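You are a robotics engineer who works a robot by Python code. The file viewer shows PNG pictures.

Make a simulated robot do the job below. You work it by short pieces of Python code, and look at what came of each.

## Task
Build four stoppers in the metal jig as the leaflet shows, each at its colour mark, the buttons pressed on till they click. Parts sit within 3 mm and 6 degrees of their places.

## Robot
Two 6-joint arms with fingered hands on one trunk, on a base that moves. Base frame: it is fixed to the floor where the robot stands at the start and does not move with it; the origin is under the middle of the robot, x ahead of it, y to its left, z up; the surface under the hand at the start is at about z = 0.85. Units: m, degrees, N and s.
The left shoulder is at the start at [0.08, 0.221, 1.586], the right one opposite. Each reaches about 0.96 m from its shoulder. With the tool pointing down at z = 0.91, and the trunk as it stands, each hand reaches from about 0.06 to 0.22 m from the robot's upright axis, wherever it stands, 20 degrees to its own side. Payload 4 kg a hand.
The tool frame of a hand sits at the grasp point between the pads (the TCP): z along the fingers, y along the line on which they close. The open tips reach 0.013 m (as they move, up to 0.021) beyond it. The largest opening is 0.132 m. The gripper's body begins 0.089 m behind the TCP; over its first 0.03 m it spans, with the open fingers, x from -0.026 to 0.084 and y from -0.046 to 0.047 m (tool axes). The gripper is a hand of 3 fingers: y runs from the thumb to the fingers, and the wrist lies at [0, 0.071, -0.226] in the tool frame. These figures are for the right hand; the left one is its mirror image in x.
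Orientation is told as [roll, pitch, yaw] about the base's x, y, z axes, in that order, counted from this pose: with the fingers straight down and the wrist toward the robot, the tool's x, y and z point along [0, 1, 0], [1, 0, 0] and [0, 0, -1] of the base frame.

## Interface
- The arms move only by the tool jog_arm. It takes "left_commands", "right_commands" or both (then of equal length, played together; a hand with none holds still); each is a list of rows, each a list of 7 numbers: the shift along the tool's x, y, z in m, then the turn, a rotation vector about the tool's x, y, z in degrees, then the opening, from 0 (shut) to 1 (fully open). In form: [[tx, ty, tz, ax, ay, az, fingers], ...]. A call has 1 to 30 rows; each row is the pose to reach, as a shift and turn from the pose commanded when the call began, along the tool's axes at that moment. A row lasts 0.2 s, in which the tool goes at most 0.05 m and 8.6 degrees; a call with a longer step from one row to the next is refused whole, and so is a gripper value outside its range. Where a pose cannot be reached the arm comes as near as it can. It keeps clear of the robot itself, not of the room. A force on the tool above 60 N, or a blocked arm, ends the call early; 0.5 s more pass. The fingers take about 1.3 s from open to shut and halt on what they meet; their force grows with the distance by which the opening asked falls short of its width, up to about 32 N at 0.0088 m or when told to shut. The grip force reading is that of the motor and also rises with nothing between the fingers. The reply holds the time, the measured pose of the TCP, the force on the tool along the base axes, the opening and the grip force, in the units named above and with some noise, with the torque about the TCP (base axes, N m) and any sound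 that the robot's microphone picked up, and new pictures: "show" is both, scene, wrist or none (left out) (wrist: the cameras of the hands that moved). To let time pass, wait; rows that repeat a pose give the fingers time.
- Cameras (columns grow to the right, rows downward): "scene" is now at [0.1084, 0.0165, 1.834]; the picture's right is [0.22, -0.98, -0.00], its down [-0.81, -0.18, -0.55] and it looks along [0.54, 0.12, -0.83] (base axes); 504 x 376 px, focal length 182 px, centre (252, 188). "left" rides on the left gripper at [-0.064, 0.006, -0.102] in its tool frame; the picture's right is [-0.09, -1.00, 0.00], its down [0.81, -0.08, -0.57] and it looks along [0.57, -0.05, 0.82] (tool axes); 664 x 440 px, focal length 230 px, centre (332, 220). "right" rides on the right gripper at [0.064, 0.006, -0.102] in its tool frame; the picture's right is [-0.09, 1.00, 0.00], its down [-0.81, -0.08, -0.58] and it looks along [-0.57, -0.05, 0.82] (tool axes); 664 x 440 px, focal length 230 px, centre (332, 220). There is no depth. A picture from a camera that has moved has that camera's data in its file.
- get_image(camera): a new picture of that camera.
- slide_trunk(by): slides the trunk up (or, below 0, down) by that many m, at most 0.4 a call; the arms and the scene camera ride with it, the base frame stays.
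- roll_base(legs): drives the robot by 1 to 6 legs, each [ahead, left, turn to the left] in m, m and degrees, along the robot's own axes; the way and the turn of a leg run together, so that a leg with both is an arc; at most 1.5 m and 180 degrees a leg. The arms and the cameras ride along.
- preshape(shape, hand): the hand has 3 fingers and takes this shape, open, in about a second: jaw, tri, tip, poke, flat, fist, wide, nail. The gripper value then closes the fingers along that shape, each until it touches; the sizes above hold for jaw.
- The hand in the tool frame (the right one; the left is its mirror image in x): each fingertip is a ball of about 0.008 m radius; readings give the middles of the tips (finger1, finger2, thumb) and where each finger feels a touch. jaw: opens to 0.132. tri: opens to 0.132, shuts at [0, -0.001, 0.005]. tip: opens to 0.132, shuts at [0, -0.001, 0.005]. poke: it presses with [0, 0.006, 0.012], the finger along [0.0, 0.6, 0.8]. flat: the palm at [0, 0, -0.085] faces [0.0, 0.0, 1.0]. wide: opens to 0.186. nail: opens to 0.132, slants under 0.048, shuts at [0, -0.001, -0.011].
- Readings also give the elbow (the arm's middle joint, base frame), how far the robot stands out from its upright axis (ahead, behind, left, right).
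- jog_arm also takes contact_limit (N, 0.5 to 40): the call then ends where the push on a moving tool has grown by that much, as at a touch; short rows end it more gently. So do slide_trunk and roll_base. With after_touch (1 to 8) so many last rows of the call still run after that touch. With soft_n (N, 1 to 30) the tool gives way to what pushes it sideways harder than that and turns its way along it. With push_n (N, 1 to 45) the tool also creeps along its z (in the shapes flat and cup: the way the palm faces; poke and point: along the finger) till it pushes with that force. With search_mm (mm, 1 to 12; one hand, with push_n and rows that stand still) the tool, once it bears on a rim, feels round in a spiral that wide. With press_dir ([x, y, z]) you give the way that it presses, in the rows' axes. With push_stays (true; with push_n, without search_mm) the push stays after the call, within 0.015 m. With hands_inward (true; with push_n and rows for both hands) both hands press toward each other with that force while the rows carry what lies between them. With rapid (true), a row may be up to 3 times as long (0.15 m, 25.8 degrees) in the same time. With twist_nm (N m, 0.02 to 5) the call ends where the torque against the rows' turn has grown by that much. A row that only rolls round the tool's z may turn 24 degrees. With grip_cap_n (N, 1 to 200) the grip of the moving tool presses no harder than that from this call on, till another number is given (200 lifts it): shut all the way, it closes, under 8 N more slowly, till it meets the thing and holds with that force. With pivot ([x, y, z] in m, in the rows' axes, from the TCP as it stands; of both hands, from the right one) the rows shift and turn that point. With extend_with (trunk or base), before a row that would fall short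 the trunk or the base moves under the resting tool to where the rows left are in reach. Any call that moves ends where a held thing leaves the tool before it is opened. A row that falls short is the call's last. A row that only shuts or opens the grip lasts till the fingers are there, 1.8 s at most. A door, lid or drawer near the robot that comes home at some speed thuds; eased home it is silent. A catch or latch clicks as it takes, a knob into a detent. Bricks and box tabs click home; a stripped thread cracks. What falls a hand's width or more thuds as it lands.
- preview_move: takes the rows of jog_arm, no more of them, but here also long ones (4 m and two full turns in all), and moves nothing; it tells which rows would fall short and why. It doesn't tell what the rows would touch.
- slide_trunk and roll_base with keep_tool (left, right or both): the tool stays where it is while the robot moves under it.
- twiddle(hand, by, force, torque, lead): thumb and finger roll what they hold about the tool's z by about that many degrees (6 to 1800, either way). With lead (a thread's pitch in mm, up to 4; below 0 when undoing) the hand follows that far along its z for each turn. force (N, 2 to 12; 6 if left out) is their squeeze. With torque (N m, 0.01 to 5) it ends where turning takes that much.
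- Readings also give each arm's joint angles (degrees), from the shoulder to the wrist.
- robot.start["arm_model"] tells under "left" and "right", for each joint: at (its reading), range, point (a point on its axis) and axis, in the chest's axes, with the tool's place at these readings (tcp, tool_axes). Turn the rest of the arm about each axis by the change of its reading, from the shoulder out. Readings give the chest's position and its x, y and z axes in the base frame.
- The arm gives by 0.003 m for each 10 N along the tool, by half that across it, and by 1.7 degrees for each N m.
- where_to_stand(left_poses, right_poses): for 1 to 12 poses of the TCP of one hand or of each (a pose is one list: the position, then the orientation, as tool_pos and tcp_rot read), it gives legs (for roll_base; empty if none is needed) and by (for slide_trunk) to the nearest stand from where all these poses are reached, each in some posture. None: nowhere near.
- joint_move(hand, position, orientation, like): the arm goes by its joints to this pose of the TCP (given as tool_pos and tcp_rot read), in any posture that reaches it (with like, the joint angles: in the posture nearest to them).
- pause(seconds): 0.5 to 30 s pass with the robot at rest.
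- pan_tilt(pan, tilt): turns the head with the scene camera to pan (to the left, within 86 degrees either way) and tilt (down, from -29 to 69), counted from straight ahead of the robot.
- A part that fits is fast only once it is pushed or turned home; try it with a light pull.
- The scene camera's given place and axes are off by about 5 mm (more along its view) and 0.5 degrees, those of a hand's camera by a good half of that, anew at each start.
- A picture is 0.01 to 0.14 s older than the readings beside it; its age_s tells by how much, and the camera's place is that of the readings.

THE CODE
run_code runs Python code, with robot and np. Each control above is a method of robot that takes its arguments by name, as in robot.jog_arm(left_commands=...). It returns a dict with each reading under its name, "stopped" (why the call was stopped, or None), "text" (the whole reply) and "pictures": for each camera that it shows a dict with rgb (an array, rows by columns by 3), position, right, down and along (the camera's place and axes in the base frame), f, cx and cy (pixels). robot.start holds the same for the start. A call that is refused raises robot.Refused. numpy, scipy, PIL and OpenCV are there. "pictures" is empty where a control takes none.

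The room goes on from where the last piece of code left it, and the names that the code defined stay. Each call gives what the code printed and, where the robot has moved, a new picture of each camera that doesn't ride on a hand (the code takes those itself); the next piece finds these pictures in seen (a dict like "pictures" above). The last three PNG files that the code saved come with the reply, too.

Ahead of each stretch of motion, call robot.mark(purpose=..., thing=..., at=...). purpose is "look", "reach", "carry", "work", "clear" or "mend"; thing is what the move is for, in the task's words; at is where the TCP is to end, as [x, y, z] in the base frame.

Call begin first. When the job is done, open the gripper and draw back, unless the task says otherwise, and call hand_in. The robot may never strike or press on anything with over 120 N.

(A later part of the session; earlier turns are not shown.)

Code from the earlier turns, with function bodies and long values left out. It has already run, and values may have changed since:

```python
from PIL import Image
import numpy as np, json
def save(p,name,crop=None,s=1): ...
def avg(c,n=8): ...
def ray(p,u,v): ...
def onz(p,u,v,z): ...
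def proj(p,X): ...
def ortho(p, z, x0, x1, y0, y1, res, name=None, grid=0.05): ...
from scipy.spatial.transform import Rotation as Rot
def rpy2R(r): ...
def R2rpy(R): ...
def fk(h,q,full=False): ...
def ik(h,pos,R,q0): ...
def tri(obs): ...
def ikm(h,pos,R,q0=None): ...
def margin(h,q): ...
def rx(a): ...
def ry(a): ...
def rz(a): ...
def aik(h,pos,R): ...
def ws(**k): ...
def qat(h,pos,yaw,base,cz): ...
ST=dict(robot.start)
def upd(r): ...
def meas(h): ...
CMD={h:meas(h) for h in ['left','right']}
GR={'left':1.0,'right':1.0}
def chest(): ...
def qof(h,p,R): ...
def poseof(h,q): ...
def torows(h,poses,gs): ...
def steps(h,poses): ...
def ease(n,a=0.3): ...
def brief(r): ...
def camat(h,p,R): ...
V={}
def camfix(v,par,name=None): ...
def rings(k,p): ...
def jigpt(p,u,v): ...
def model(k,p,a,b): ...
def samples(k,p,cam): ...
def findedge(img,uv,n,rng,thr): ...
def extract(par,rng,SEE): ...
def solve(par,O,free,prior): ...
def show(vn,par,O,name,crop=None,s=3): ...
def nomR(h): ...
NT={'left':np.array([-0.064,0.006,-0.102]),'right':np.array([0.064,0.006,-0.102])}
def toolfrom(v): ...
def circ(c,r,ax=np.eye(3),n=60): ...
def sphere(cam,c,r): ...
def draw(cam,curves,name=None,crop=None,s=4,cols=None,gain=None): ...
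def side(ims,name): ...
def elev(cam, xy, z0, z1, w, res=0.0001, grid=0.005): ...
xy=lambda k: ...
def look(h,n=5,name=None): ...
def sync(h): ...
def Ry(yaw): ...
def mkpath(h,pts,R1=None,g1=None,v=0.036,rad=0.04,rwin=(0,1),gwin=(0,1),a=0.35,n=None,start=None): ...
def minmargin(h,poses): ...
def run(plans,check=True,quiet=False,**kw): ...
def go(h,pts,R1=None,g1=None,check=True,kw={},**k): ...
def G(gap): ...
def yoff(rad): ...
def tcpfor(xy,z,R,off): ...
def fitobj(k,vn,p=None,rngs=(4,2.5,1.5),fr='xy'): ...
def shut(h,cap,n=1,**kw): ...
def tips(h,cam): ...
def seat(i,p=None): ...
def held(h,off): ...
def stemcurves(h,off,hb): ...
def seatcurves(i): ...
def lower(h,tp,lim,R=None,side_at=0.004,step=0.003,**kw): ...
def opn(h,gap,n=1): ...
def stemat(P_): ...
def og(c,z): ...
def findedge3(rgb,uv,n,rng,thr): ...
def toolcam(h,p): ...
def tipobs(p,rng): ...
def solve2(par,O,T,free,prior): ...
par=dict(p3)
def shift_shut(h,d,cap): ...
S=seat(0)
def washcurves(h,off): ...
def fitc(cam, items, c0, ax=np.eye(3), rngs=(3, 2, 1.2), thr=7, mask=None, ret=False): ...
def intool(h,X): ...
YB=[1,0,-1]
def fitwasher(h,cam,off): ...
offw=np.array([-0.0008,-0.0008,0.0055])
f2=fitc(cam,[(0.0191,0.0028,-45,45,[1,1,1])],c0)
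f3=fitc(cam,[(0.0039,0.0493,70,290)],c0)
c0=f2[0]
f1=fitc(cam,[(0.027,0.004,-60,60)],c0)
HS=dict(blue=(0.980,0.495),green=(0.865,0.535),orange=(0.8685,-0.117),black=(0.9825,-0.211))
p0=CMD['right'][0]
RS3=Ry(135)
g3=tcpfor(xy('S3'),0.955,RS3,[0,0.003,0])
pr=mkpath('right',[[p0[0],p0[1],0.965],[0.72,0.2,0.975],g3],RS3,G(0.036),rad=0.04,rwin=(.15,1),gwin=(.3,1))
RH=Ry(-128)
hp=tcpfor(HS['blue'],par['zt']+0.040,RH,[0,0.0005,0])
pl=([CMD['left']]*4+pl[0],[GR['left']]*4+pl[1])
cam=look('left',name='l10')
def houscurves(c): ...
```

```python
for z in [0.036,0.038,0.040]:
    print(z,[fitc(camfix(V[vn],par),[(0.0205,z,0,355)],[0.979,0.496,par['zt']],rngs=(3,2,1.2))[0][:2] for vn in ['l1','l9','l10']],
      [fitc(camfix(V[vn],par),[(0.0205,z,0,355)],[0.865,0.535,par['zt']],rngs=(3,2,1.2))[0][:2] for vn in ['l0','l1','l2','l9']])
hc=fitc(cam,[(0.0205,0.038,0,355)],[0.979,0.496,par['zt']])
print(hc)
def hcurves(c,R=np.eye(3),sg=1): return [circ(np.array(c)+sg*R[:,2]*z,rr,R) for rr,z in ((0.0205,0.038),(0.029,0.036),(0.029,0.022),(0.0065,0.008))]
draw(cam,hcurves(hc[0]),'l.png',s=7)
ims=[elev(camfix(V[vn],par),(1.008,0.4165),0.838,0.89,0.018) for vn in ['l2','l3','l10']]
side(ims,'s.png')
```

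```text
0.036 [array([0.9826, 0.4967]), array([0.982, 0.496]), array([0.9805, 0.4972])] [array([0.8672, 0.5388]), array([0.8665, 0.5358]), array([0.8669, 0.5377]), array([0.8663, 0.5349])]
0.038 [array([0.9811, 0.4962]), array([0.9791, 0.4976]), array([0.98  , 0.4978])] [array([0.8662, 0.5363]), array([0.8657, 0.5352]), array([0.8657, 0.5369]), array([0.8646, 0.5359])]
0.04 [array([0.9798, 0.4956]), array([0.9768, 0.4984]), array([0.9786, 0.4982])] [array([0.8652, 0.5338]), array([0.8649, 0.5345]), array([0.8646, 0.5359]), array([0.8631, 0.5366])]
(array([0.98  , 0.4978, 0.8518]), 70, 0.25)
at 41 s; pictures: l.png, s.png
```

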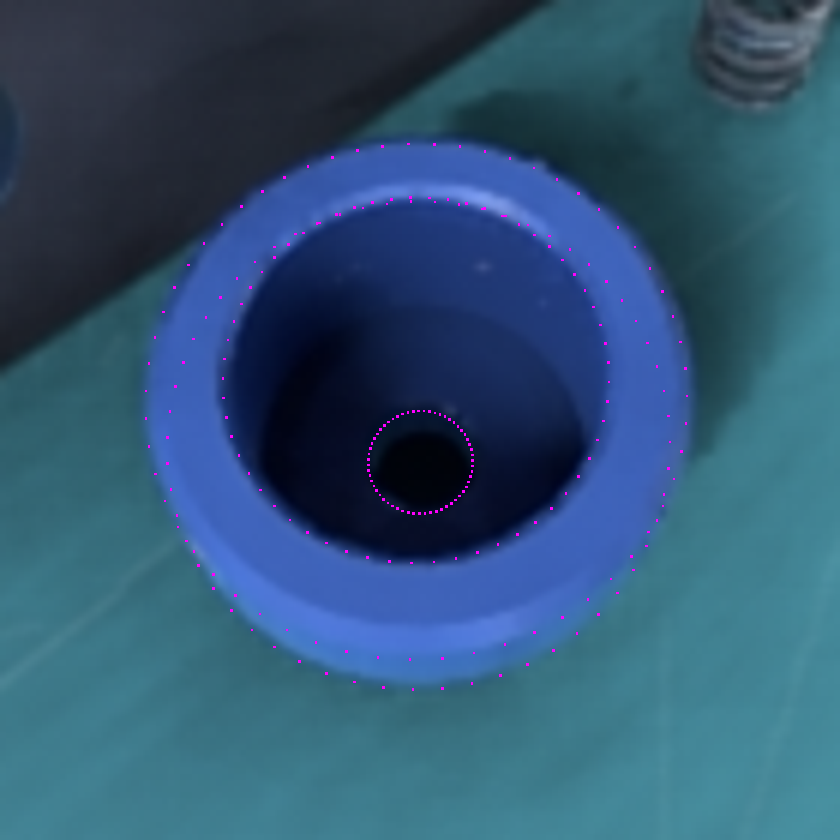

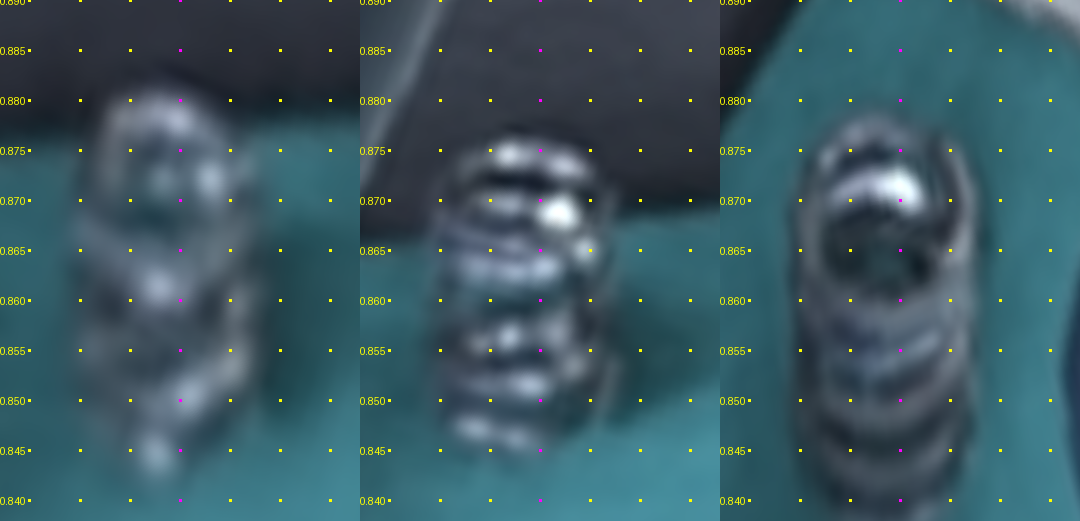

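```python
Rn=CMD['left'][1]
gp=tcpfor(hc[0],par['zt']+0.035,Rn,[0,0.0003,0]); p0=CMD['left'][0]
r=go('left',[[gp[0],gp[1],p0[2]-0.012],gp],None,G(0.069),v=0.013,rad=0.01)
cam=look('left',name='l11')
h1=fitc(cam,[(0.0205,0.038,0,355)],hc[0]); print(h1,intool('left',h1[0]))
if np.abs(intool('left',h1[0])[:2]).max()<0.0025:
    r=shut('left',10)
    cam=look('left',name='l12')
    h1=fitc(cam,[(0.0205,0.038,0,355)],h1[0]); offh=intool('left',h1[0]); print(h1,offh)
draw(cam,hcurves(h1[0])+tips('left',cam),'l.png')
```

```text
left rows 5 at [0.9784 0.4984 0.8862] [  -0.11    0.11 -128.07] off mm [-1.7  0.4 -0.6] F [-0.3, -0.3, -0.4] gap 0.0693 grip 0.1
  t 42.3 stopped: None chest z 1.4782 []
(array([0.9794, 0.4979, 0.8518]), 67, 0.22) [ 0.0012 -0.0001  0.0344]
shut [0.9784 0.4985 0.8864] gap 0.0516 grip 9.9 F [0.1, 0.5, 0.6] tips [[-0.0117, 0.0336, 0.0054], [0.0125, 0.0338, 0.0059], [-0.0005, -0.0339, 0.004]] None ['left_touch: [[-0.0094, 0.0286, 0.0049], [0.0099, 0.028, 0.0053], [-0.0003, -0.028, 0.0036]]']
(array([0.979 , 0.4968, 0.8518]), 68, 0.18) [0.0016 0.001  0.0346]
at 44 s; pictures: scene, l.png
```

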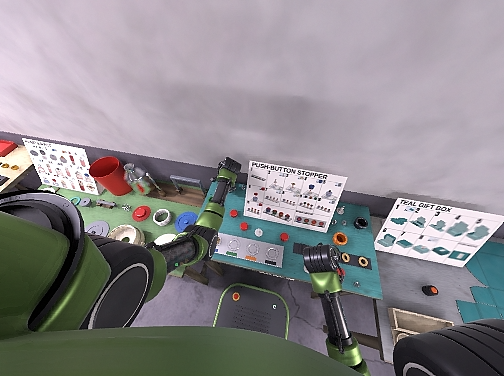

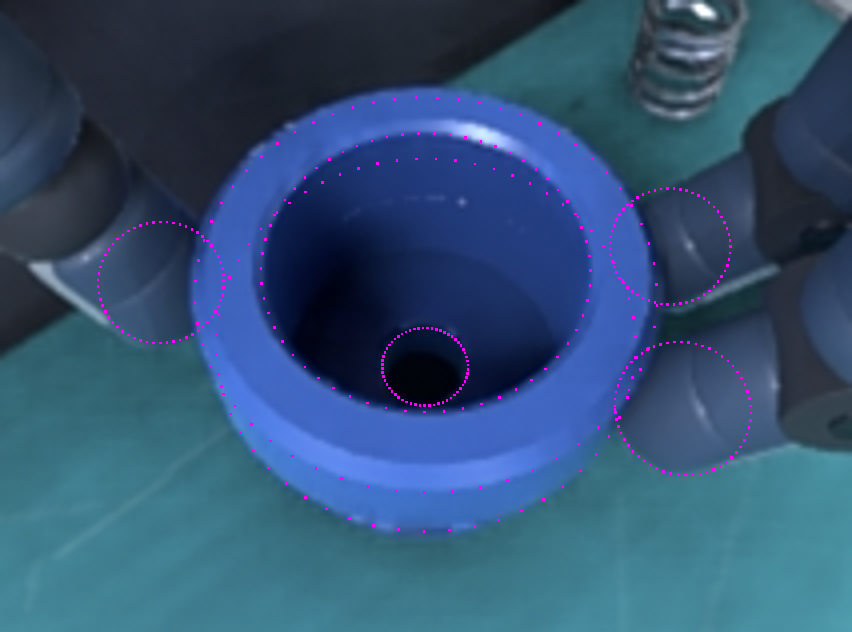

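```python
S=seat(0); p0,Rn=CMD['left']
RH2=rz(np.radians(4))@Rn
hp=tcpfor(S,S[2]+0.05+0.005,RH2,offh)
robot.mark(purpose='carry',thing='blue housing onto the stem',at=(hp-[0,0,0.048]).tolist())
r=go('left',[[p0[0],p0[1],0.97],[hp[0],hp[1],0.975],hp],RH2,v=0.034,rad=0.035)
cam=look('left',name='l13')
def fithous(h,cam,off):
    R=CMD[h][1]; c,n,e=fitc(cam,[(0.0205,-0.038,0,355)],held(h,off),R); return intool(h,c),n,e
print(fithous('left',cam,offh))
f1=fitc(cam,[(0.027,0.004,-70,70)],S); f2=fitc(cam,[(0.019,0.0045,-60,60,YB)],S); print(f1,f2,S,held('left',offh))
draw(cam,hcurves(held('left',offh),CMD['left'][1],-1)+[circ(f2[0]+[0,0,0.007],0.0185)]+seatcurves(0),'l.png',cols=[(255,0,255)]*4+[(0,255,0)]+[(255,0,0)]*2)
```

```text
left rows 16 at [0.6772 0.4416 0.9505] [   0.12    0.26 -124.39] off mm [-1.7  1.9 -2.7] F [-0.1, -0.1, 0.4] gap 0.0513 grip 9.5
  t 47.5 stopped: None chest z 1.4763 ['left_touch: [[-0.008, 0.0288, 0.0041], [0.0091, 0.0277, 0.0054], [-0.0017, -0.0281, 0.0043]]']
(array([0.0015, 0.0008, 0.0346]), 66, 0.18)
(array([0.6791, 0.4393, 0.8635]), 29, 0.22) (array([0.6794, 0.4383, 0.8635]), 25, 0.07) [0.6797 0.4381 0.8635] [0.6781 0.4399 0.9159]
at 47 s; pictures: scene, l.png
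```

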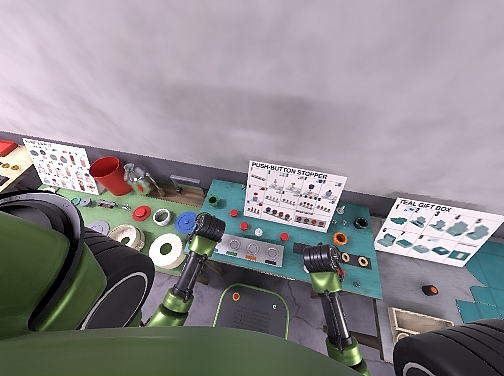

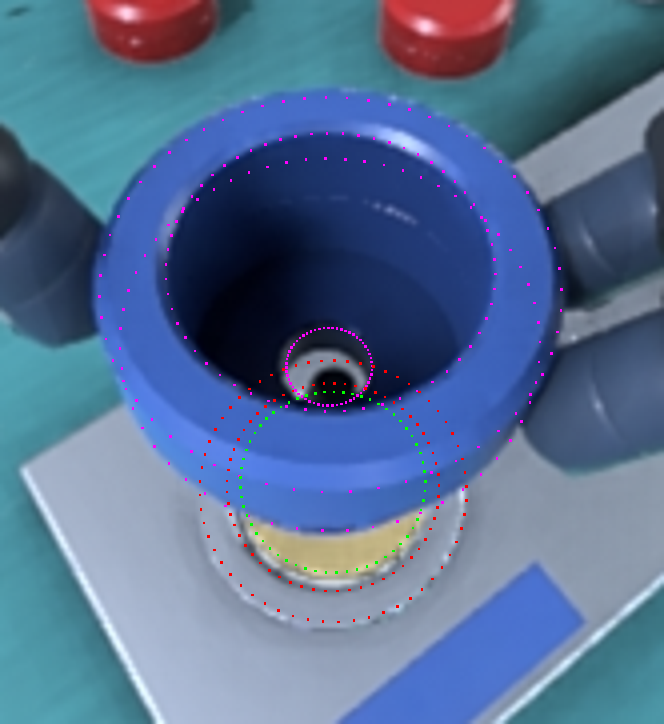

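```python
offh=fithous('left',cam,offh)[0]
d=f2[0]-held('left',offh); p0=CMD['left'][0]
tp=p0+np.r_[d[:2]*0.65,S[2]+0.007-0.003-held('left',offh)[2]]
r=lower('left',tp,3,side_at=0.003,step=0.004)
cam=look('left',name='l14')
o2=fithous('left',cam,offh); print(o2,'bottom over seat floor',held('left',o2[0])-S)
f3=fitc(cam,[(0.0039,0.0493,0,355)],S); print(f3)
draw(cam,hcurves(held('left',o2[0]),CMD['left'][1],-1)+[circ(S+[0,0,0.0495],0.004)],'l.png',cols=[(255,0,255)]*4+[(0,255,0)])
```

```text
left rows 13 at [0.6805 0.4371 0.9071] [   0.05    0.22 -124.25] off mm [ 2.5 -3.3  5. ] F [0.2, -0.8, 1.1] gap 0.0513 grip 9.6
  t 50.8 stopped: stopped in row 13 (left hand): the force on the tool changed by as much as was asked; the commanded pose now lies on the row's line, as far along as the tool got chest z 1.4763 ['left_touch: [[-0.0087, 0.0277, 0.0045], [0.0103, 0.0278, 0.0052], [-0.0018, -0.028, 0.0039]]', "stopped in row 13 (left hand): the force on the tool changed by as much as was asked; the commanded pose now lies on the row's line, as far along as the tool got"]
(array([0.0018, 0.0007, 0.0346]), 65, 0.17) bottom over seat floor [ 0.0019 -0.0025  0.009 ]
(array([0.6811, 0.4366, 0.8635]), 65, 0.18)
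at 51 s; pictures: scene, l.png
```

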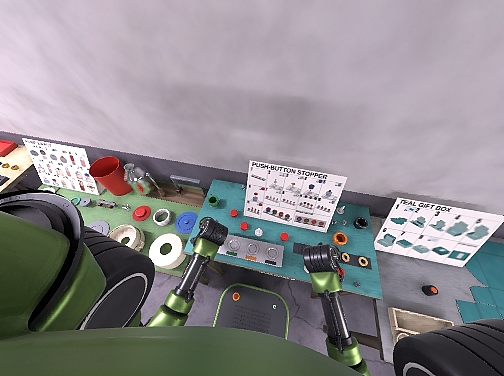

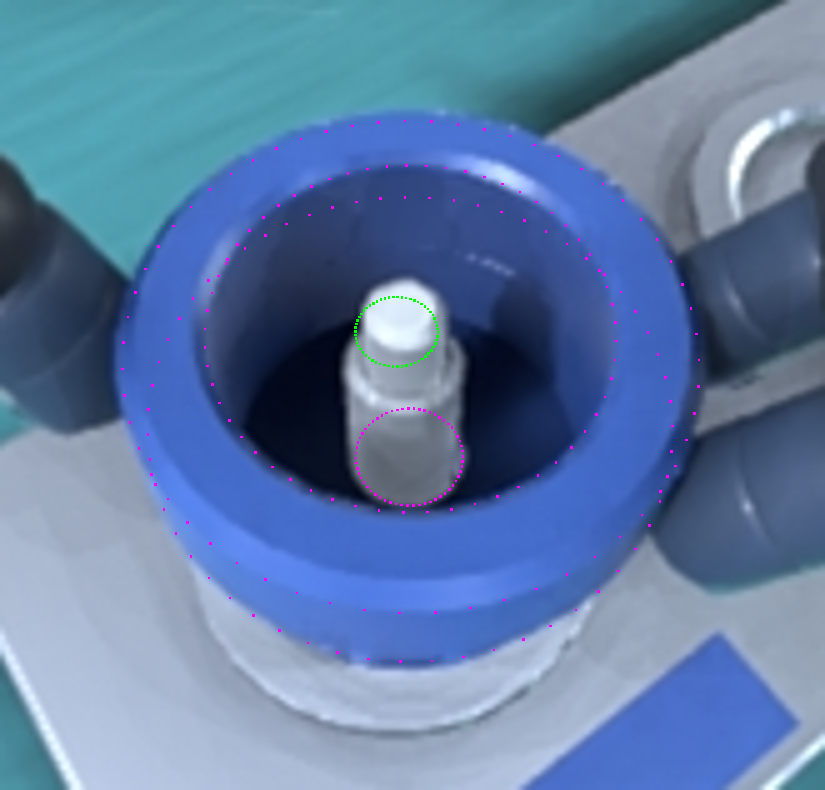

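```python
robot.mark(purpose='clear',thing='blue housing',at=[0.68,0.437,0.96])
r=opn('left',0.072)
cam=look('left',name='l15')
print(fitc(cam,[(0.0205,0.038+0.0085,0,355)],S),fitc(cam,[(0.0039,0.0493,0,355)],S),fitc(cam,[(0.027,0.004,-50,50)],S))
print('right now',sync('right')[0])
C={vn:camfix(V[vn],par) for vn in V}
ro=lambda x,y:(664-x/2,440-y/2)
A=tri([(C['l0'],212.5,170),(C['l1'],*ro(670.5,336.5)),(C['l2'],*ro(671,183))]); print(A)
bl=tri([(C['l0'],329,195),(C['l1'],*ro(648,560)),(C['l2'],*ro(641,500))]); br=tri([(C['r0'],515.5,47.5),(C['r1'],*ro(688,542)),(C['r2'],*ro(694,479))]); print(bl,br)
nL=np.cross(br[0]-bl[0],A[0]-bl[0]); nL/=np.linalg.norm(nL); print(nL)
def onplane(c,u,v): d=ray(c,u,v); return c['position']+d*((bl[0]-c['position'])@nL)/(d@nL)
tl=onplane(C['l1'],*ro(493,174)); tr=onplane(C['r1'],*ro(775,156)); print(tl,tr)
Image.fromarray(V['l10']['rgb']).rotate(180).resize((1328,880),Image.BICUBIC).save('l.png')
sc=avg('scene',8); save(sc,'s.png',(170,170,370,320),6)
```

```text
open [0.6806 0.437  0.9069] gap 0.0711 F [0.3, 0.2, -0.1] None []
(array([0.682 , 0.4358, 0.8635]), 66, 0.11) (array([0.6813, 0.4371, 0.8635]), 68, 0.19) (array([0.681 , 0.4382, 0.8635]), 21, 0.07)
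right now [ 0.6998 -0.0057  0.9549]
(array([0.9426, 0.2892, 1.0054]), [[-0.7, 0.1], [0.2, -0.1], [-0.5, -0.6]])
(array([0.8493, 0.3594, 0.8555]), [[-0.5, -0.1], [0.3, -0.4], [-0.6, -0.1]]) (array([ 0.894 , -0.0591,  0.8483]), [[0.3, 0.5], [0.2, 0.5], [0.2, -0.8]])
[-0.8652 -0.1009  0.4912]
[0.996  0.373  1.1167] [ 1.043  -0.0434  1.1138]
at 52 s; pictures: scene, l.png, s.png
```

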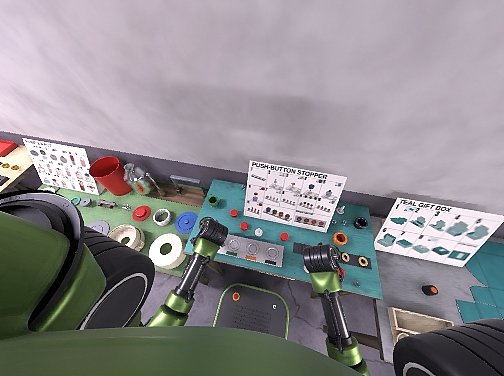

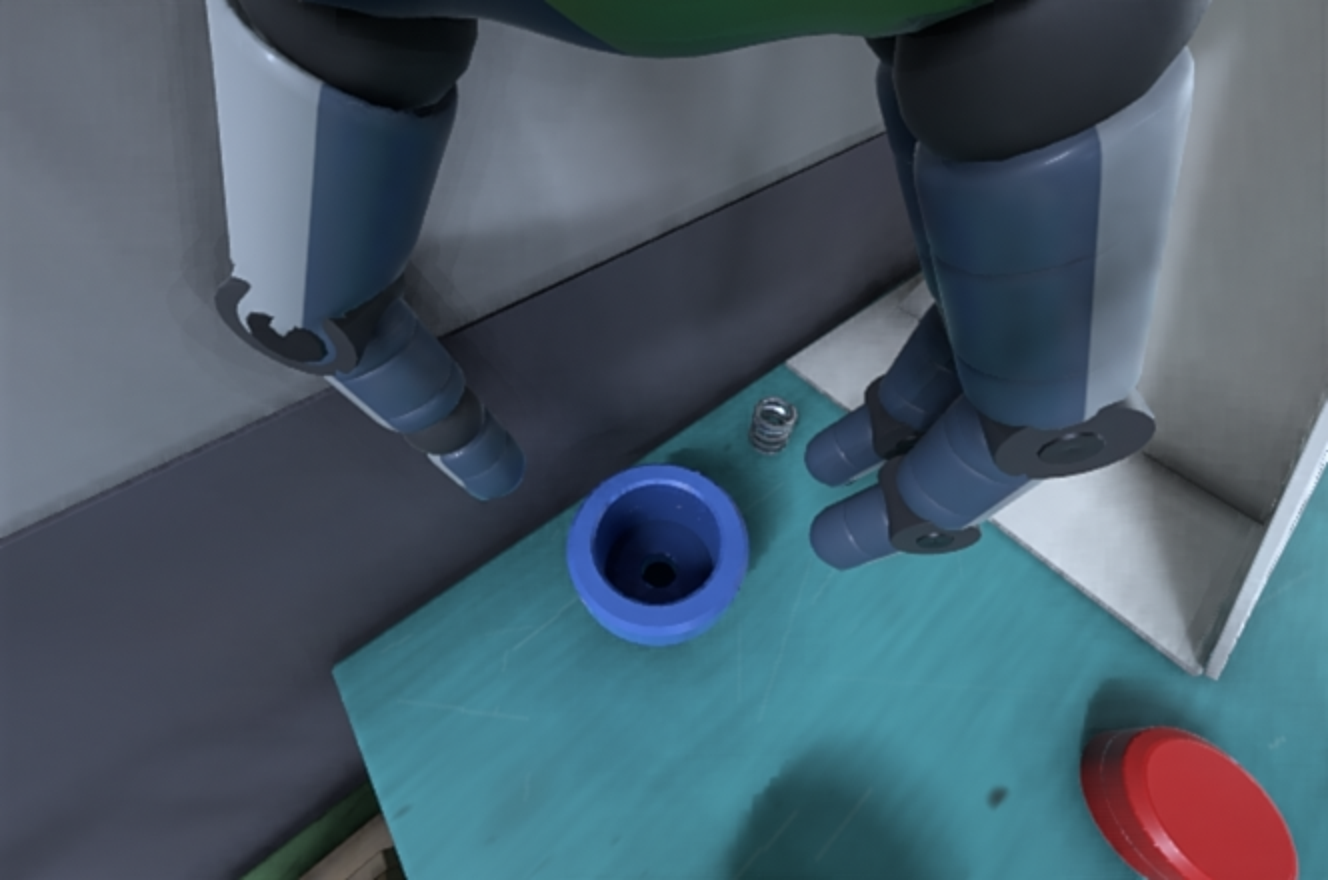

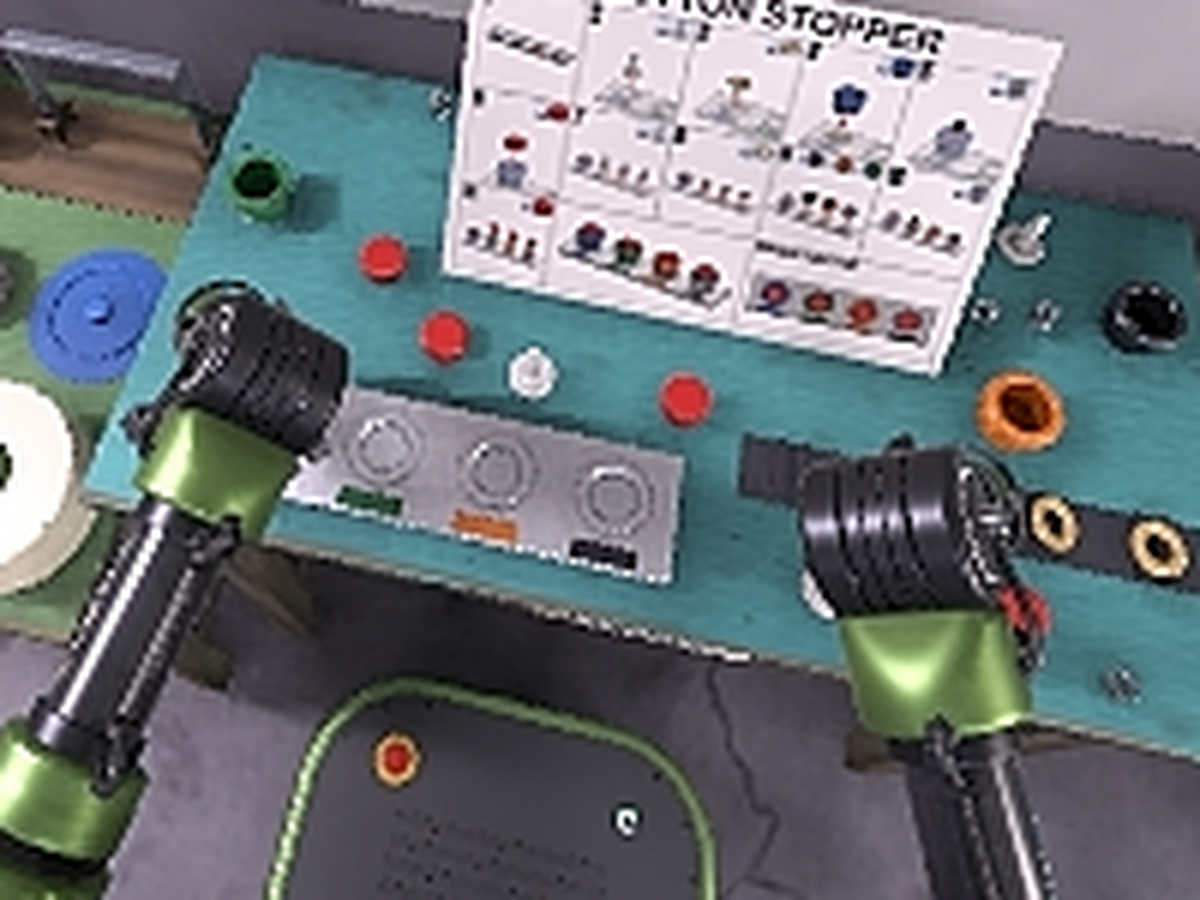

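```python
TP={h:sync(h) for h in NT}
def mpose(h):
    v=dict(robot.get_image(camera=h)['pictures'][h],hand=h); TP[h]=toolfrom(v); return TP[h]
def held(h,off): return TP[h][0]+TP[h][1]@np.array(off)
def intool(h,X): return TP[h][1].T@(np.array(X)-TP[h][0])
def tips(h,cam): return [sphere(cam,held(h,t),0.008) for t in ST[h+'_fingertips']]
def blend(a,b,w): return (a[0]+(b[0]-a[0])*w,Rot.from_rotvec(Rot.from_matrix(b[1]@a[1].T).as_rotvec()*w).as_matrix()@a[1])
def extra(r): return [l for l in r['text'].split('\n') if 'touch' in l or not l.startswith(('time_s','left','right','trunk','robot x','stands','chest','head','stopped'))]
def run(plans,check=True,**kw):
    n=max(len(p[0]) for p in plans.values()); args={}
    for h,(poses,gs) in plans.items():
        poses=list(poses)+[poses[-1]]*(n-len(poses)); gs=list(gs)+[gs[-1]]*(n-len(gs))
        args[h+'_commands']=torows(h,poses,gs)
    if check:
        t=robot.preview_move(**args)['text']
        if not t.startswith('every row is in reach'):
            print(t)
            for h in plans: print(h,minmargin(h,plans[h][0]))
            raise RuntimeError('preview')
    r=upd(robot.jog_arm(**args,**kw))
    for h,(poses,gs) in plans.items():
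        GR[h]=gs[-1]; tgt=poses[-1]; p,R=mpose(h)
        CMD[h]=blend(tgt,TP[h],0.15) if r['stopped'] is None else TP[h]
        print(h,'rows',n,'at',p,R2rpy(R).round(2),'off mm',((p-tgt[0])*1000).round(1),'F',r[h+'_wrist_force'],'gap',r[h+'_finger_gap'],'grip',r[h+'_grip_force'])
    print('  t',r['time_s'],'stopped:',r['stopped'] and r['stopped'][:90],'chest z',r['chest position'][2],extra(r))
    return r
def still(h,rows,label,**kw):
    r=upd(robot.jog_arm(**{h+'_commands':rows},**kw)); GR[h]=rows[-1][6]; mpose(h)
    tgt=(CMD[h][0]+CMD[h][1]@np.array(rows[-1][:3]),CMD[h][1]); CMD[h]=blend(tgt,TP[h],0.3)
    print(label,TP[h][0],'off mm',((TP[h][0]-tgt[0])*1000).round(1),'gap',r[h+'_finger_gap'],'grip',r[h+'_grip_force'],'F',r[h+'_wrist_force'],'tips',r[h+'_fingertips'],r['stopped'],extra(r))
    return r
def shut(h,cap): return still(h,[[0,0,0,0,0,0,0.0]],'shut',grip_cap_n=cap)
def opn(h,gap): return still(h,[[0,0,0,0,0,0,G(gap)]],'open')
def shift_shut(h,d,cap):
    d=[float(x) for x in d]; return still(h,[d+[0,0,0,GR[h]],d+[0,0,0,0.0]],'shut',grip_cap_n=cap)
def ease(n,a=0.3):
    t=(np.arange(n*20)+.5)/(n*20); b=min(0.6,max(a,3.2/n))
    v=np.sin(np.minimum(1,t/a)*np.pi/2)*np.sin(np.minimum(1,(1-t)/b)*np.pi/2)**2
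    s=np.cumsum(v); s/=s[-1]; return s[19::20]
BL=np.array([0.850,0.361,0.852]); BR=np.array([0.894,-0.060,0.852]); TL=tl.copy()
eu=(BR-BL)/np.linalg.norm(BR-BL); ev=(TL-BL)-eu*((TL-BL)@eu); HL=np.linalg.norm(ev); ev/=HL; WL=np.linalg.norm(BR-BL)
def dleaf(X):
    X=np.atleast_2d(X)-BL; a=np.clip(X@eu,0,WL); b=np.clip(X@ev,0,HL)
    return np.linalg.norm(X-np.outer(a,eu)-np.outer(b,ev),axis=1)-0.003
def clear(h,p,R,gap=0.035):
    s=1 if h=='right' else -1; g=lambda a,b,n: np.linspace(a,b,n)
    box=lambda x,y,z: np.array(np.meshgrid(g(*x,5),g(*y,9),g(*z,8))).reshape(3,-1).T
    yy=0.042+gap*0.32
    fin=np.r_[box((-.026,.026),(0,yy),(-.089,-.02)),box((-.014,.014),(-yy,0),(-.089,-.02))]; body=box((-.026*s,.084*s),(-.047,.047),(-.125,-.089))
    link=np.array([0,0,-.135])+np.outer(g(0,1,8),[0,.071,-.091]); W=p+R@np.array([0,.071,-.226])
    o=[dleaf(p+fin@R.T).min(),dleaf(p+body@R.T).min(),dleaf(p+link@R.T).min()-0.042,dleaf(W)[0]-0.064]
    return np.round(np.array(o)*1000).astype(int)
def lean(yaw,a): return Ry(yaw)@ry(np.radians(a))
sp=np.array([1.006,0.418,0.871])
for yaw in [-150,-158,-165]:
    for a in [0,8,12,16,20]:
        R=lean(yaw,a); q=qof('left',sp,R)
        print(yaw,a,'wrist',(R@[0,.071,-.226]).round(3),clear('left',sp,R),'up',clear('left',sp+[0,0,.03],R),None if q is None else round(margin('left',q)))
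```

```text
-150 0 wrist [-0.061 -0.035  0.226] [ 47  37 -24 -31] up [ 34  25 -20 -17] 31
-150 8 wrist [-0.077 -0.008  0.224] [46 35  3 -7] up [33 22  5  5] 28
-150 12 wrist [-0.085  0.005  0.221] [46 36 15  6] up [32 25 16 17] 27
-150 16 wrist [-0.093  0.018  0.217] [45 39 26 19] up [32 30 27 29] 25
-150 20 wrist [-0.1    0.031  0.212] [46 43 38 32] up [34 36 38 41] 23
-158 0 wrist [-0.066 -0.027  0.226] [ 46  35 -17 -24] up [ 32  21 -15 -11] 20
-158 8 wrist [-0.078  0.003  0.224] [45 35  9  0] up [31 24 10 11] 17
-158 12 wrist [-0.083  0.017  0.221] [45 38 22 14] up [32 29 22 23] 14
-158 16 wrist [-0.089  0.031  0.217] [46 43 34 27] up [35 36 33 35] 12
-158 20 wrist [-0.095  0.045  0.212] [49 49 45 40] up [38 42 44 48] 9
-165 0 wrist [-0.069 -0.018  0.226] [ 44  32 -11 -18] up [ 29  18 -10  -6] 10
-165 8 wrist [-0.077  0.012  0.224] [44 36 15  7] up [31 27 15 16] 6
-165 12 wrist [-0.081  0.027  0.221] [46 42 28 20] up [34 34 27 28] 3
-165 16 wrist [-0.085  0.042  0.217] [49 48 40 34] up [38 41 38 41] 1
-165 20 wrist [-0.089  0.056  0.212] [52 55 51 47] up [43 47 49 53] -2
at 52 s; pictures: none, as the robot has not moved
```

```python
RS=lean(-158,14); SPL=np.array([1.006,0.418])
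gp=tcpfor(SPL,par['zt']+0.0135,RS,[0,yoff(.009),0.005]); p0=CMD['left'][0]
hv=gp-RS[:,2]*0.032
pl=mkpath('left',[[p0[0],p0[1],0.965],[0.955,0.475,0.965],gp-RS[:,2]*0.07,hv],RS,G(0.036),v=0.034,rad=0.03,rwin=(.12,.7),gwin=(.2,.7))
print(minmargin('left',pl[0]),[int(clear('left',p,R,g*.132).min()) for (p,R),g in zip(*pl)])
robot.mark(purpose='reach',thing='spring for the blue stopper',at=gp.tolist())
r=run({'left':pl})
cam=look('left',name='l16')
def spcurves(c,R=np.eye(3),sg=1,H=0.020): return [circ(np.array(c)+sg*R[:,2]*z,0.009,R) for z in (0.001,H-.001)]
draw(cam,spcurves(np.r_[SPL,par['zt']])+tips('left',cam),'l.png',crop=(260,140,400,270),s=7)
```

```text
[23 21 18 16 18 21 25 22 16 11  5  6  8 10 11 12 12 12] [176, 181, 189, 187, 166, 143, 121, 102, 87, 77, 71, 59, 46, 39, 37, 38, 37, 37]
left rows 18 at [0.9896 0.428  0.9096] [  14.76    4.41 -155.73] off mm [-14.8   0.9   8.4] F [-47.7, -1.7, 16.5] gap 0.0345 grip 0.2
  t 56.2 stopped: None chest z 1.4767 ['left_touch: [-, -, [0.0007, -0.0583, -0.0391]]']
at 56 s; pictures: scene, l.png
```

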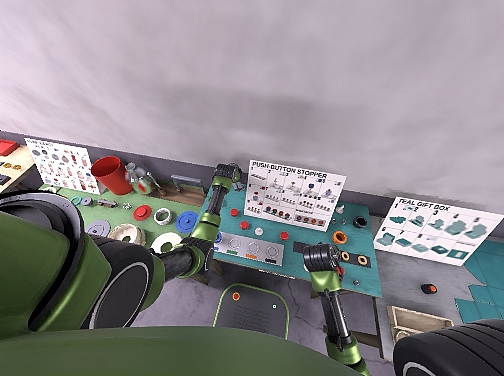

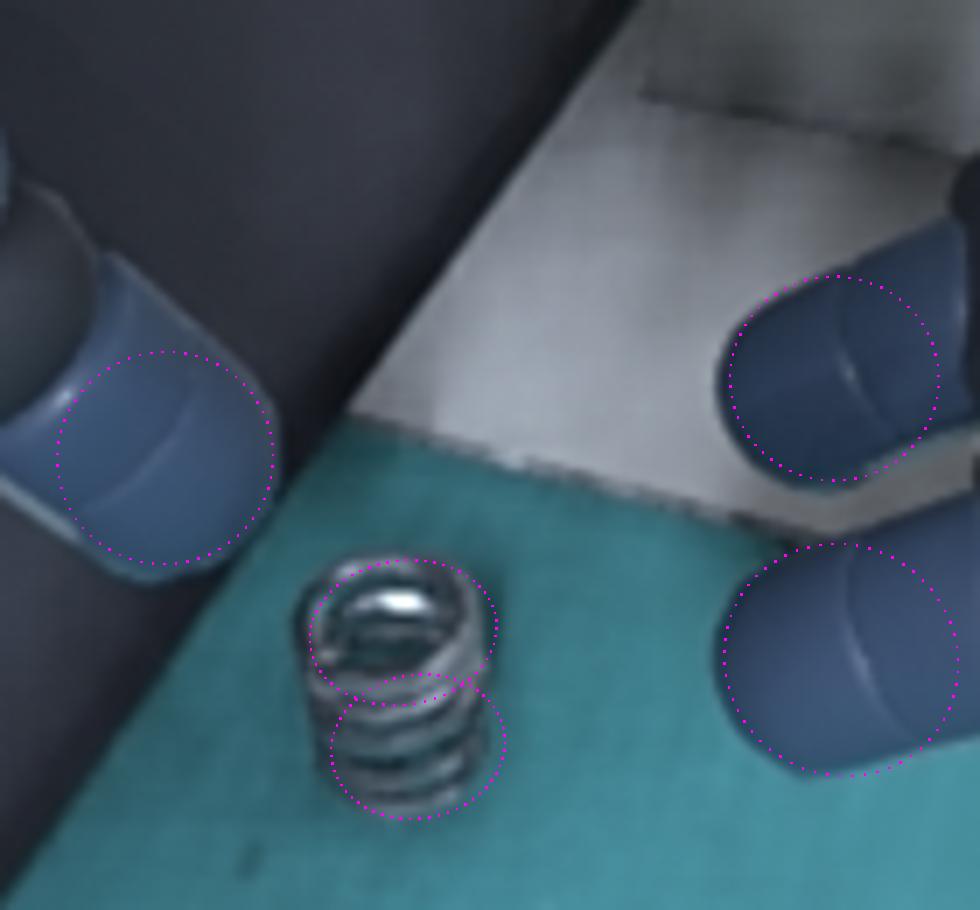

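```python
CMD['left']=pl[0][-1]
cp=held('left',[0.0007,-0.0583,-0.0391]); U=np.array([np.cos(par['jth']),np.sin(par['jth']),0]); UW=cp@U; print(cp,UW)
robot.mark(purpose='mend',thing='left hand off the wall',at=(hv-U*0.03+[0,0,0.012]).tolist())
r=go('left',[hv-U*0.03+[0,0,0.012]],None,G(0.026),v=0.016)
def handpts(h,gap):
    s=1 if h=='right' else -1; g=np.linspace; P_=[]
    def chain(pts):
        for (a,ra),(b,rb) in zip(pts,pts[1:]):
            for t in g(0,1,5): P_.append([*(np.array(a)*(1-t)+np.array(b)*t),ra*(1-t)+rb*t])
    t=gap/2+0.0085; k=0.0405+gap*0.17
    for x,sg in [(0,-1),(.012,1),(-.012,1)]:
        chain([((x,sg*t,.005),.0085),((x,sg*(t+.011),-.005),.0095),((x,sg*k,-.036),.013),((x,sg*.033,-.095),.014)])
    nf=len(P_)
    for x in g(-.026*s,.084*s,6):
        for y in g(-.047,.047,5):
            for z in (-.089,-.105,-.122): P_.append([x,y,z,0])
    nb=len(P_)
    chain([((0,0,-.135),.042),((0,.071,-.226),.042)]); P_.append([0,.071,-.226,.064])
    return np.array(P_),nf,nb
def clear(h,p,R,gap=0.026):
    H,nf,nb=handpts(h,gap); X=p+H[:,:3]@R.T; dl=dleaf(X)-H[:,3]; dw=UW-X@U-H[:,3]
    return np.round(np.array([dl[:nf].min(),dl[nf:nb].min(),dl[nb:].min(),dw[:nf].min(),dw[nf:nb].min(),dw[nb:].min()])*1000).astype(int)
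print('model at the touch',clear('left',np.array([0.9896,0.428,0.9096]),rpy2R([14.76,4.41,-155.73]),0.0345))
cam=look('left',name='l17'); draw(cam,spcurves(np.r_[SPL,par['zt']])+tips('left',cam),'l.png',crop=(230,120,430,290),s=5)
SPL=np.array([1.007,0.419])
for a in [10,14,18,22,26]:
  for b in [0,-6,6]:
    best=None
    for yaw in range(-150,-85,3):
        R=lean(yaw,a)@rx(np.radians(b)); p=tcpfor(SPL,par['zt']+0.014,R,[0,yoff(.009),0.005]); c=clear('left',p,R,0.024)
        if best is None or c.min()>best[1].min(): best=(yaw,c)
    print(a,b,best)
```

```text
[1.0362 0.4591 0.9519] 1.0802800368594045
left rows 4 at [0.9744 0.4256 0.9137] [  13.84    0.11 -158.03] off mm [-0.3  1.9  0.5] F [0.3, 0.9, -1.2] gap 0.0267 grip 0.0
  t 57.6 stopped: None chest z 1.4772 []
model at the touch [36 32 37 -2 11 28]
10 0 (-138, array([ 51,  41, -12, -13, -12,   4]))
10 -6 (-132, array([ 58,  50, -15, -13, -17,  -5]))
10 6 (-138, array([43, 31, -9, -9, -3, 16]))
14 0 (-129, array([49, 39, -7, -6, -3, 14]))
14 -6 (-126, array([56, 49, -6, -7, -9,  5]))
14 6 (-132, array([42, 30, -5, -4,  3, 23]))
18 0 (-123, array([46, 37, -1,  1,  6, 24]))
18 -6 (-120, array([53, 46,  2, -1,  1, 16]))
18 6 (-129, array([41, 30,  1,  0, 10, 31]))
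22 0 (-120, array([45, 36,  8,  5, 13, 32]))
22 -6 (-114, array([49, 43,  8,  6, 12, 28]))
22 6 (-126, array([40, 28,  7,  5, 17, 39]))
26 0 (-114, array([40, 32, 12, 11, 24, 43]))
26 -6 (-108, array([44, 38, 12, 12, 23, 40]))
26 6 (-123, array([38, 26, 12,  8, 24, 47]))
at 58 s; pictures: scene, l.png
```

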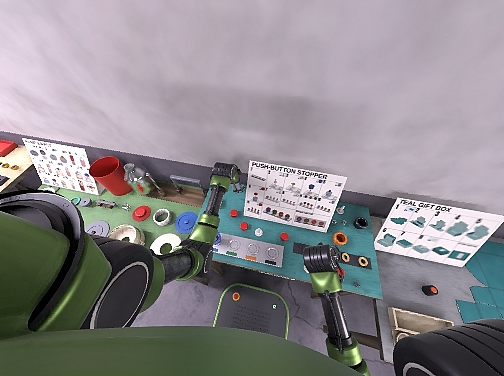

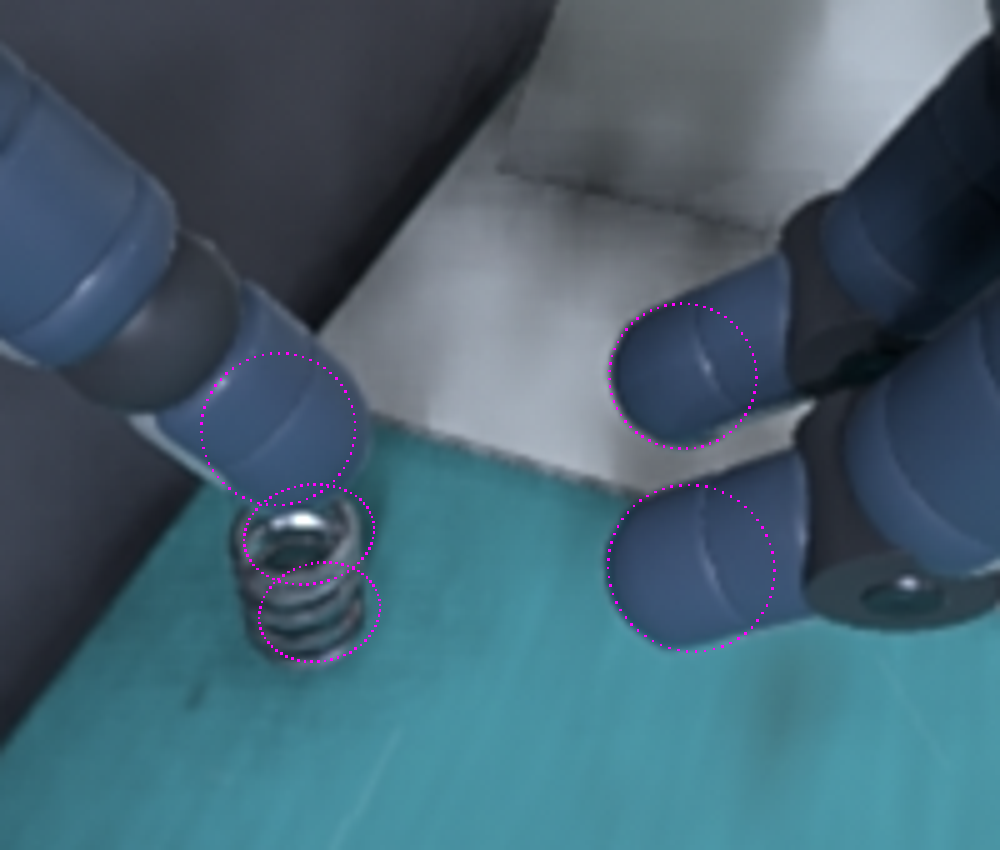

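```python
def fitspring(cam,c0,R=np.eye(3),sg=1,H=0.020):
    # outline of the coil: both sides and the far top edge
    c=np.array(c0,float); A=R@np.diag([1,sg,sg]) if sg<0 else R
    it=[(0.009,H-0.001,100,260)]+[(0.009,z,a-5,a+5) for z in np.linspace(0.002,H-0.002,6) for a in (-87,87)]+[(0.009,0.001,-70,70)]
    return fitc(cam,it,c,A,rngs=(3,2,1.5),thr=5)
s1=fitspring(cam,[1.0075,0.419,par['zt']]); s2=fitspring(camfix(V['l10'],par),[1.0075,0.419,par['zt']]); print(s1,s2)
SPL=(s1[0]+s2[0])[:2]/2
for a,yaw in [(22,-120),(24,-114),(24,-117),(24,-120),(26,-114)]:
    R=lean(yaw,a); p=tcpfor(SPL,par['zt']+0.014,R,[0,yoff(.009),0.005]); print(a,yaw,clear('left',p,R,0.024),clear('left',p-R[:,2]*0.03,R,0.024),clear('left',p+[0,0,.02],R,0.013),margin('left',qof('left',p,R)))
RS=lean(-117,24); gp=tcpfor(SPL,par['zt']+0.014,RS,[0,yoff(.009),0.005])
hv=gp-RS[:,2]*0.030+np.array([-0.003,0.006,0])
pl=mkpath('left',[(CMD['left'][0]+hv)/2+[0,0.008,0.004],hv],RS,G(0.026),v=0.01)
print(hv,[clear('left',p,R,g*.132).tolist() for (p,R),g in zip(*pl)],minmargin('left',pl[0]))
```

```text
(array([1.0081, 0.419 , 0.8518]), 74, 0.24) (array([1.0085, 0.4193, 0.8518]), 86, 0.4)
22 -120 [45 36  7  4 12 31] [34 26 26 13 21 40] [38 28 15  5 12 31] 61.60528071645917
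24 -114 [41 32  6  9 20 38] [30 22 24 20 30 49] [34 26 12 11 20 38] 59.61392981981762
24 -117 [43 34  9  7 17 37] [32 25 27 18 28 47] [37 27 16  9 17 37] 61.59020230202244
24 -120 [46 36 12  5 15 35] [34 27 31 15 25 45] [38 28 19  6 15 35] 63.464710498880464
26 -114 [41 32 11  9 23 42] [30 23 27 21 34 53] [35 26 16 12 23 42] 61.50734980391672
[0.9935 0.4334 0.8978] [[30, 30, 39, 11, 19, 33], [32, 31, 42, 11, 19, 35], [34, 32, 44, 12, 20, 38], [37, 33, 44, 13, 21, 41], [37, 33, 41, 15, 24, 44], [37, 32, 37, 18, 27, 47], [36, 30, 34, 20, 29, 49], [36, 30, 34, 20, 30, 49]] [15 22 32 43 54 59 58 58]
at 58 s; pictures: none, as the robot has not moved
```

```python
RS=lean(-116,25); gp=tcpfor(SPL,par['zt']+0.0142,RS,[0,yoff(.009),0.005])
hv=gp-RS[:,2]*0.028
pl=mkpath('left',[(CMD['left'][0]+hv)/2+[-0.002,0.008,0.004],hv],RS,G(0.026),v=0.01)
print([int(clear('left',p,R,g*.132).min()) for (p,R),g in zip(*pl)])
robot.mark(purpose='reach',thing='spring for the blue stopper',at=gp.tolist())
r=run({'left':pl},contact_limit=5)
cam=look('left',name='l18'); s3=fitspring(cam,np.r_[SPL,par['zt']]); print(s3)
draw(cam,spcurves(s3[0])+tips('left',cam),'l.png',crop=(260,140,400,270),s=7)
Image.fromarray(cam['rgb']).rotate(180).resize((1328,880),Image.BICUBIC).save('s.png')
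```

```text
[11, 11, 11, 12, 14, 17, 18, 18]
left rows 8 at [0.9963 0.4279 0.896 ] [  24.89   -0.05 -116.04] off mm [-0.3  0.9  0.1] F [-1.3, -0.2, -1.0] gap 0.0272 grip 0.0
  t 59.6 stopped: None chest z 1.4774 []
(array([1.0074, 0.4191, 0.8518]), 85, 0.42)
at 60 s; pictures: scene, l.png, s.png
```

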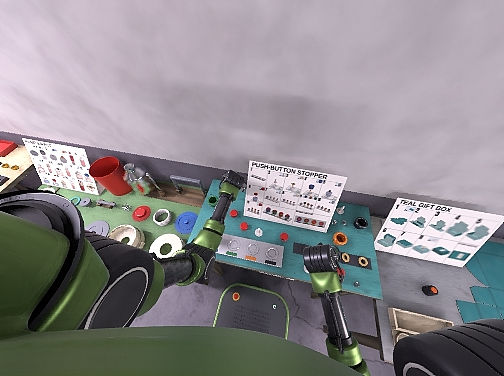

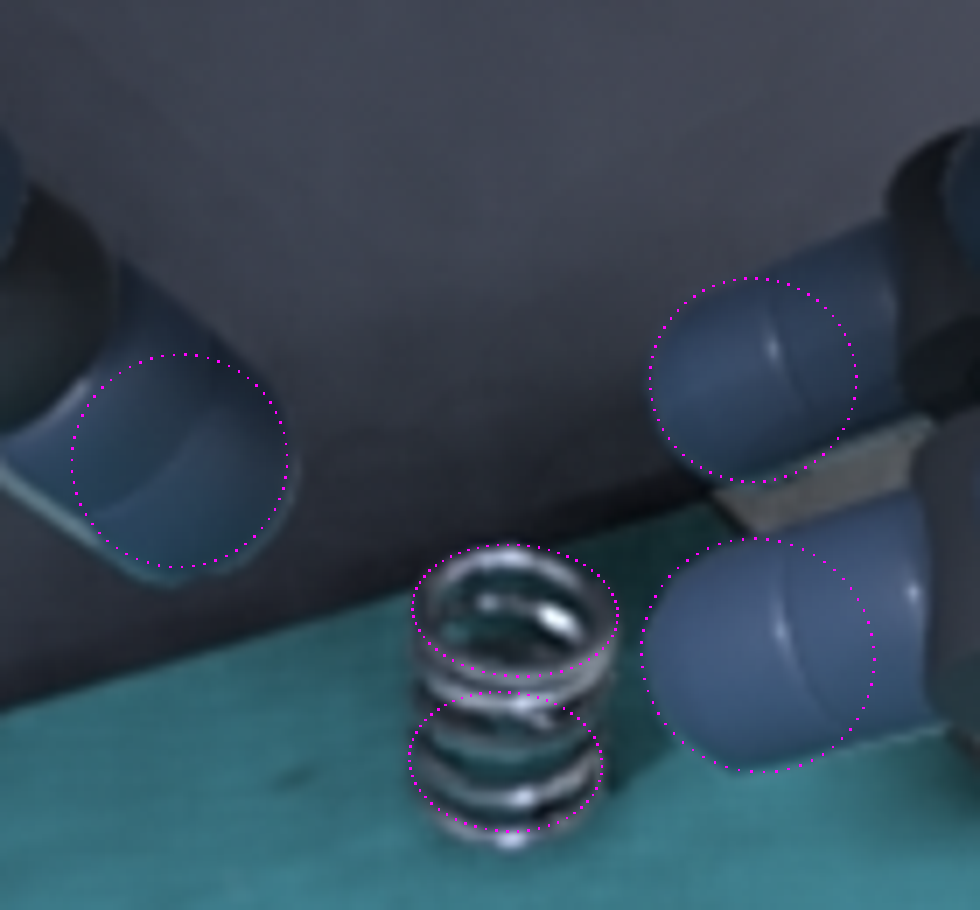

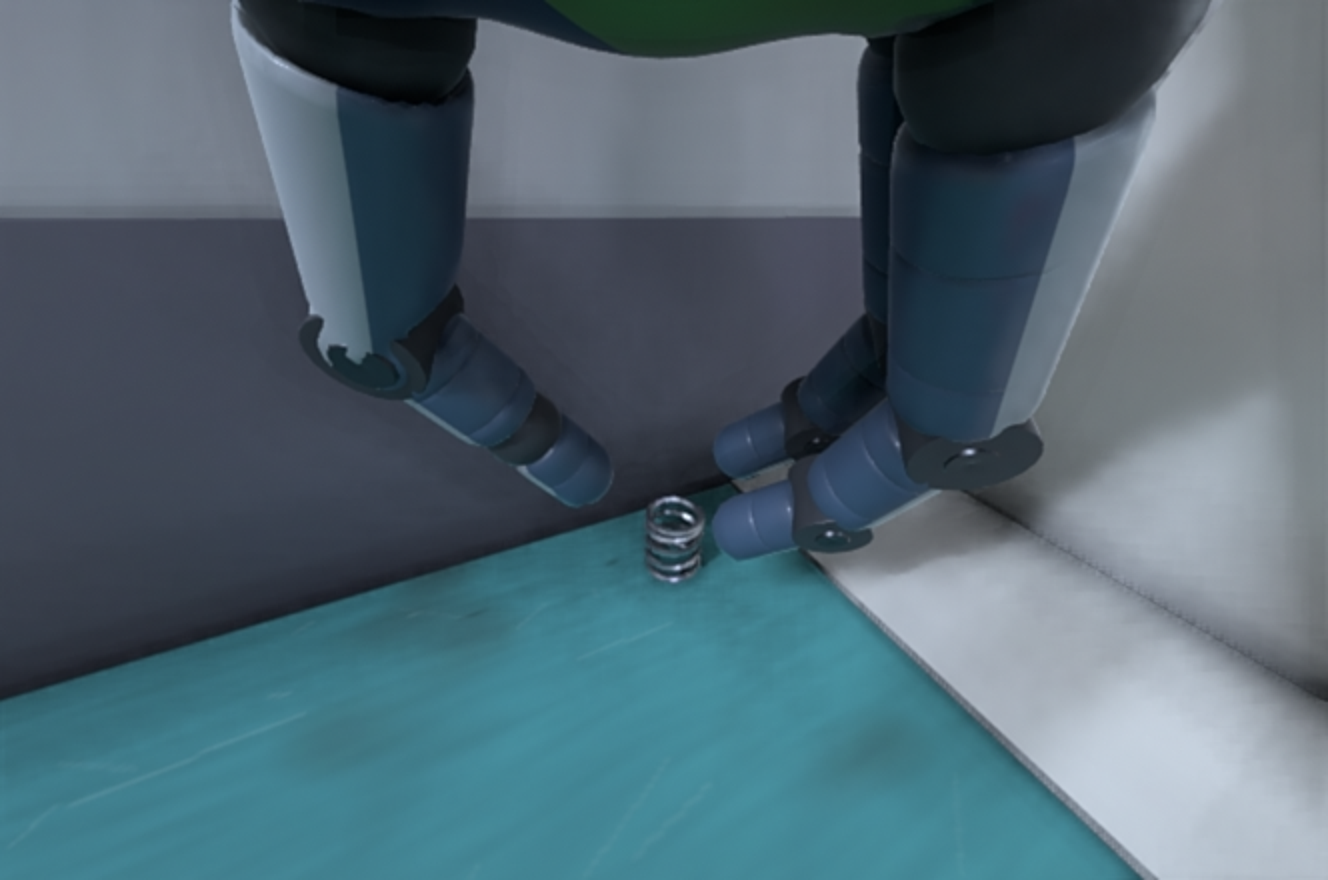

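```python
SPL=np.array([1.0075,0.419])
gp=tcpfor(SPL,par['zt']+0.0142,RS,[0,yoff(.009),0.005])
r=go('left',[gp],RS,G(0.023),v=0.008,kw=dict(contact_limit=3))
cam=look('left',name='l19'); s3=fitspring(cam,np.r_[SPL,par['zt']],H=0.021); print(s3,intool('left',s3[0]+[0,0,0.014]))
print([ (held('left',t)-s3[0]).round(4) for t in ST['left_fingertips']])
draw(cam,spcurves(s3[0],H=0.021)+tips('left',cam),'l.png',crop=(260,140,400,270),s=7)
```

```text
left rows 6 at [1.006  0.4227 0.8718] [  24.92   -0.12 -116.23] off mm [-0.5  1.   1.2] F [0.9, -0.5, -0.3] gap 0.0245 grip 0.1
  t 61.3 stopped: None chest z 1.4774 []
(array([1.0088, 0.4191, 0.8518]), 60, 0.32) [0.0012 0.002  0.0071]
[array([-0.0189, -0.0104,  0.01  ]), array([-0.    , -0.0202,  0.0205]), array([0.0076, 0.022 , 0.0162])]
at 61 s; pictures: scene, l.png
```

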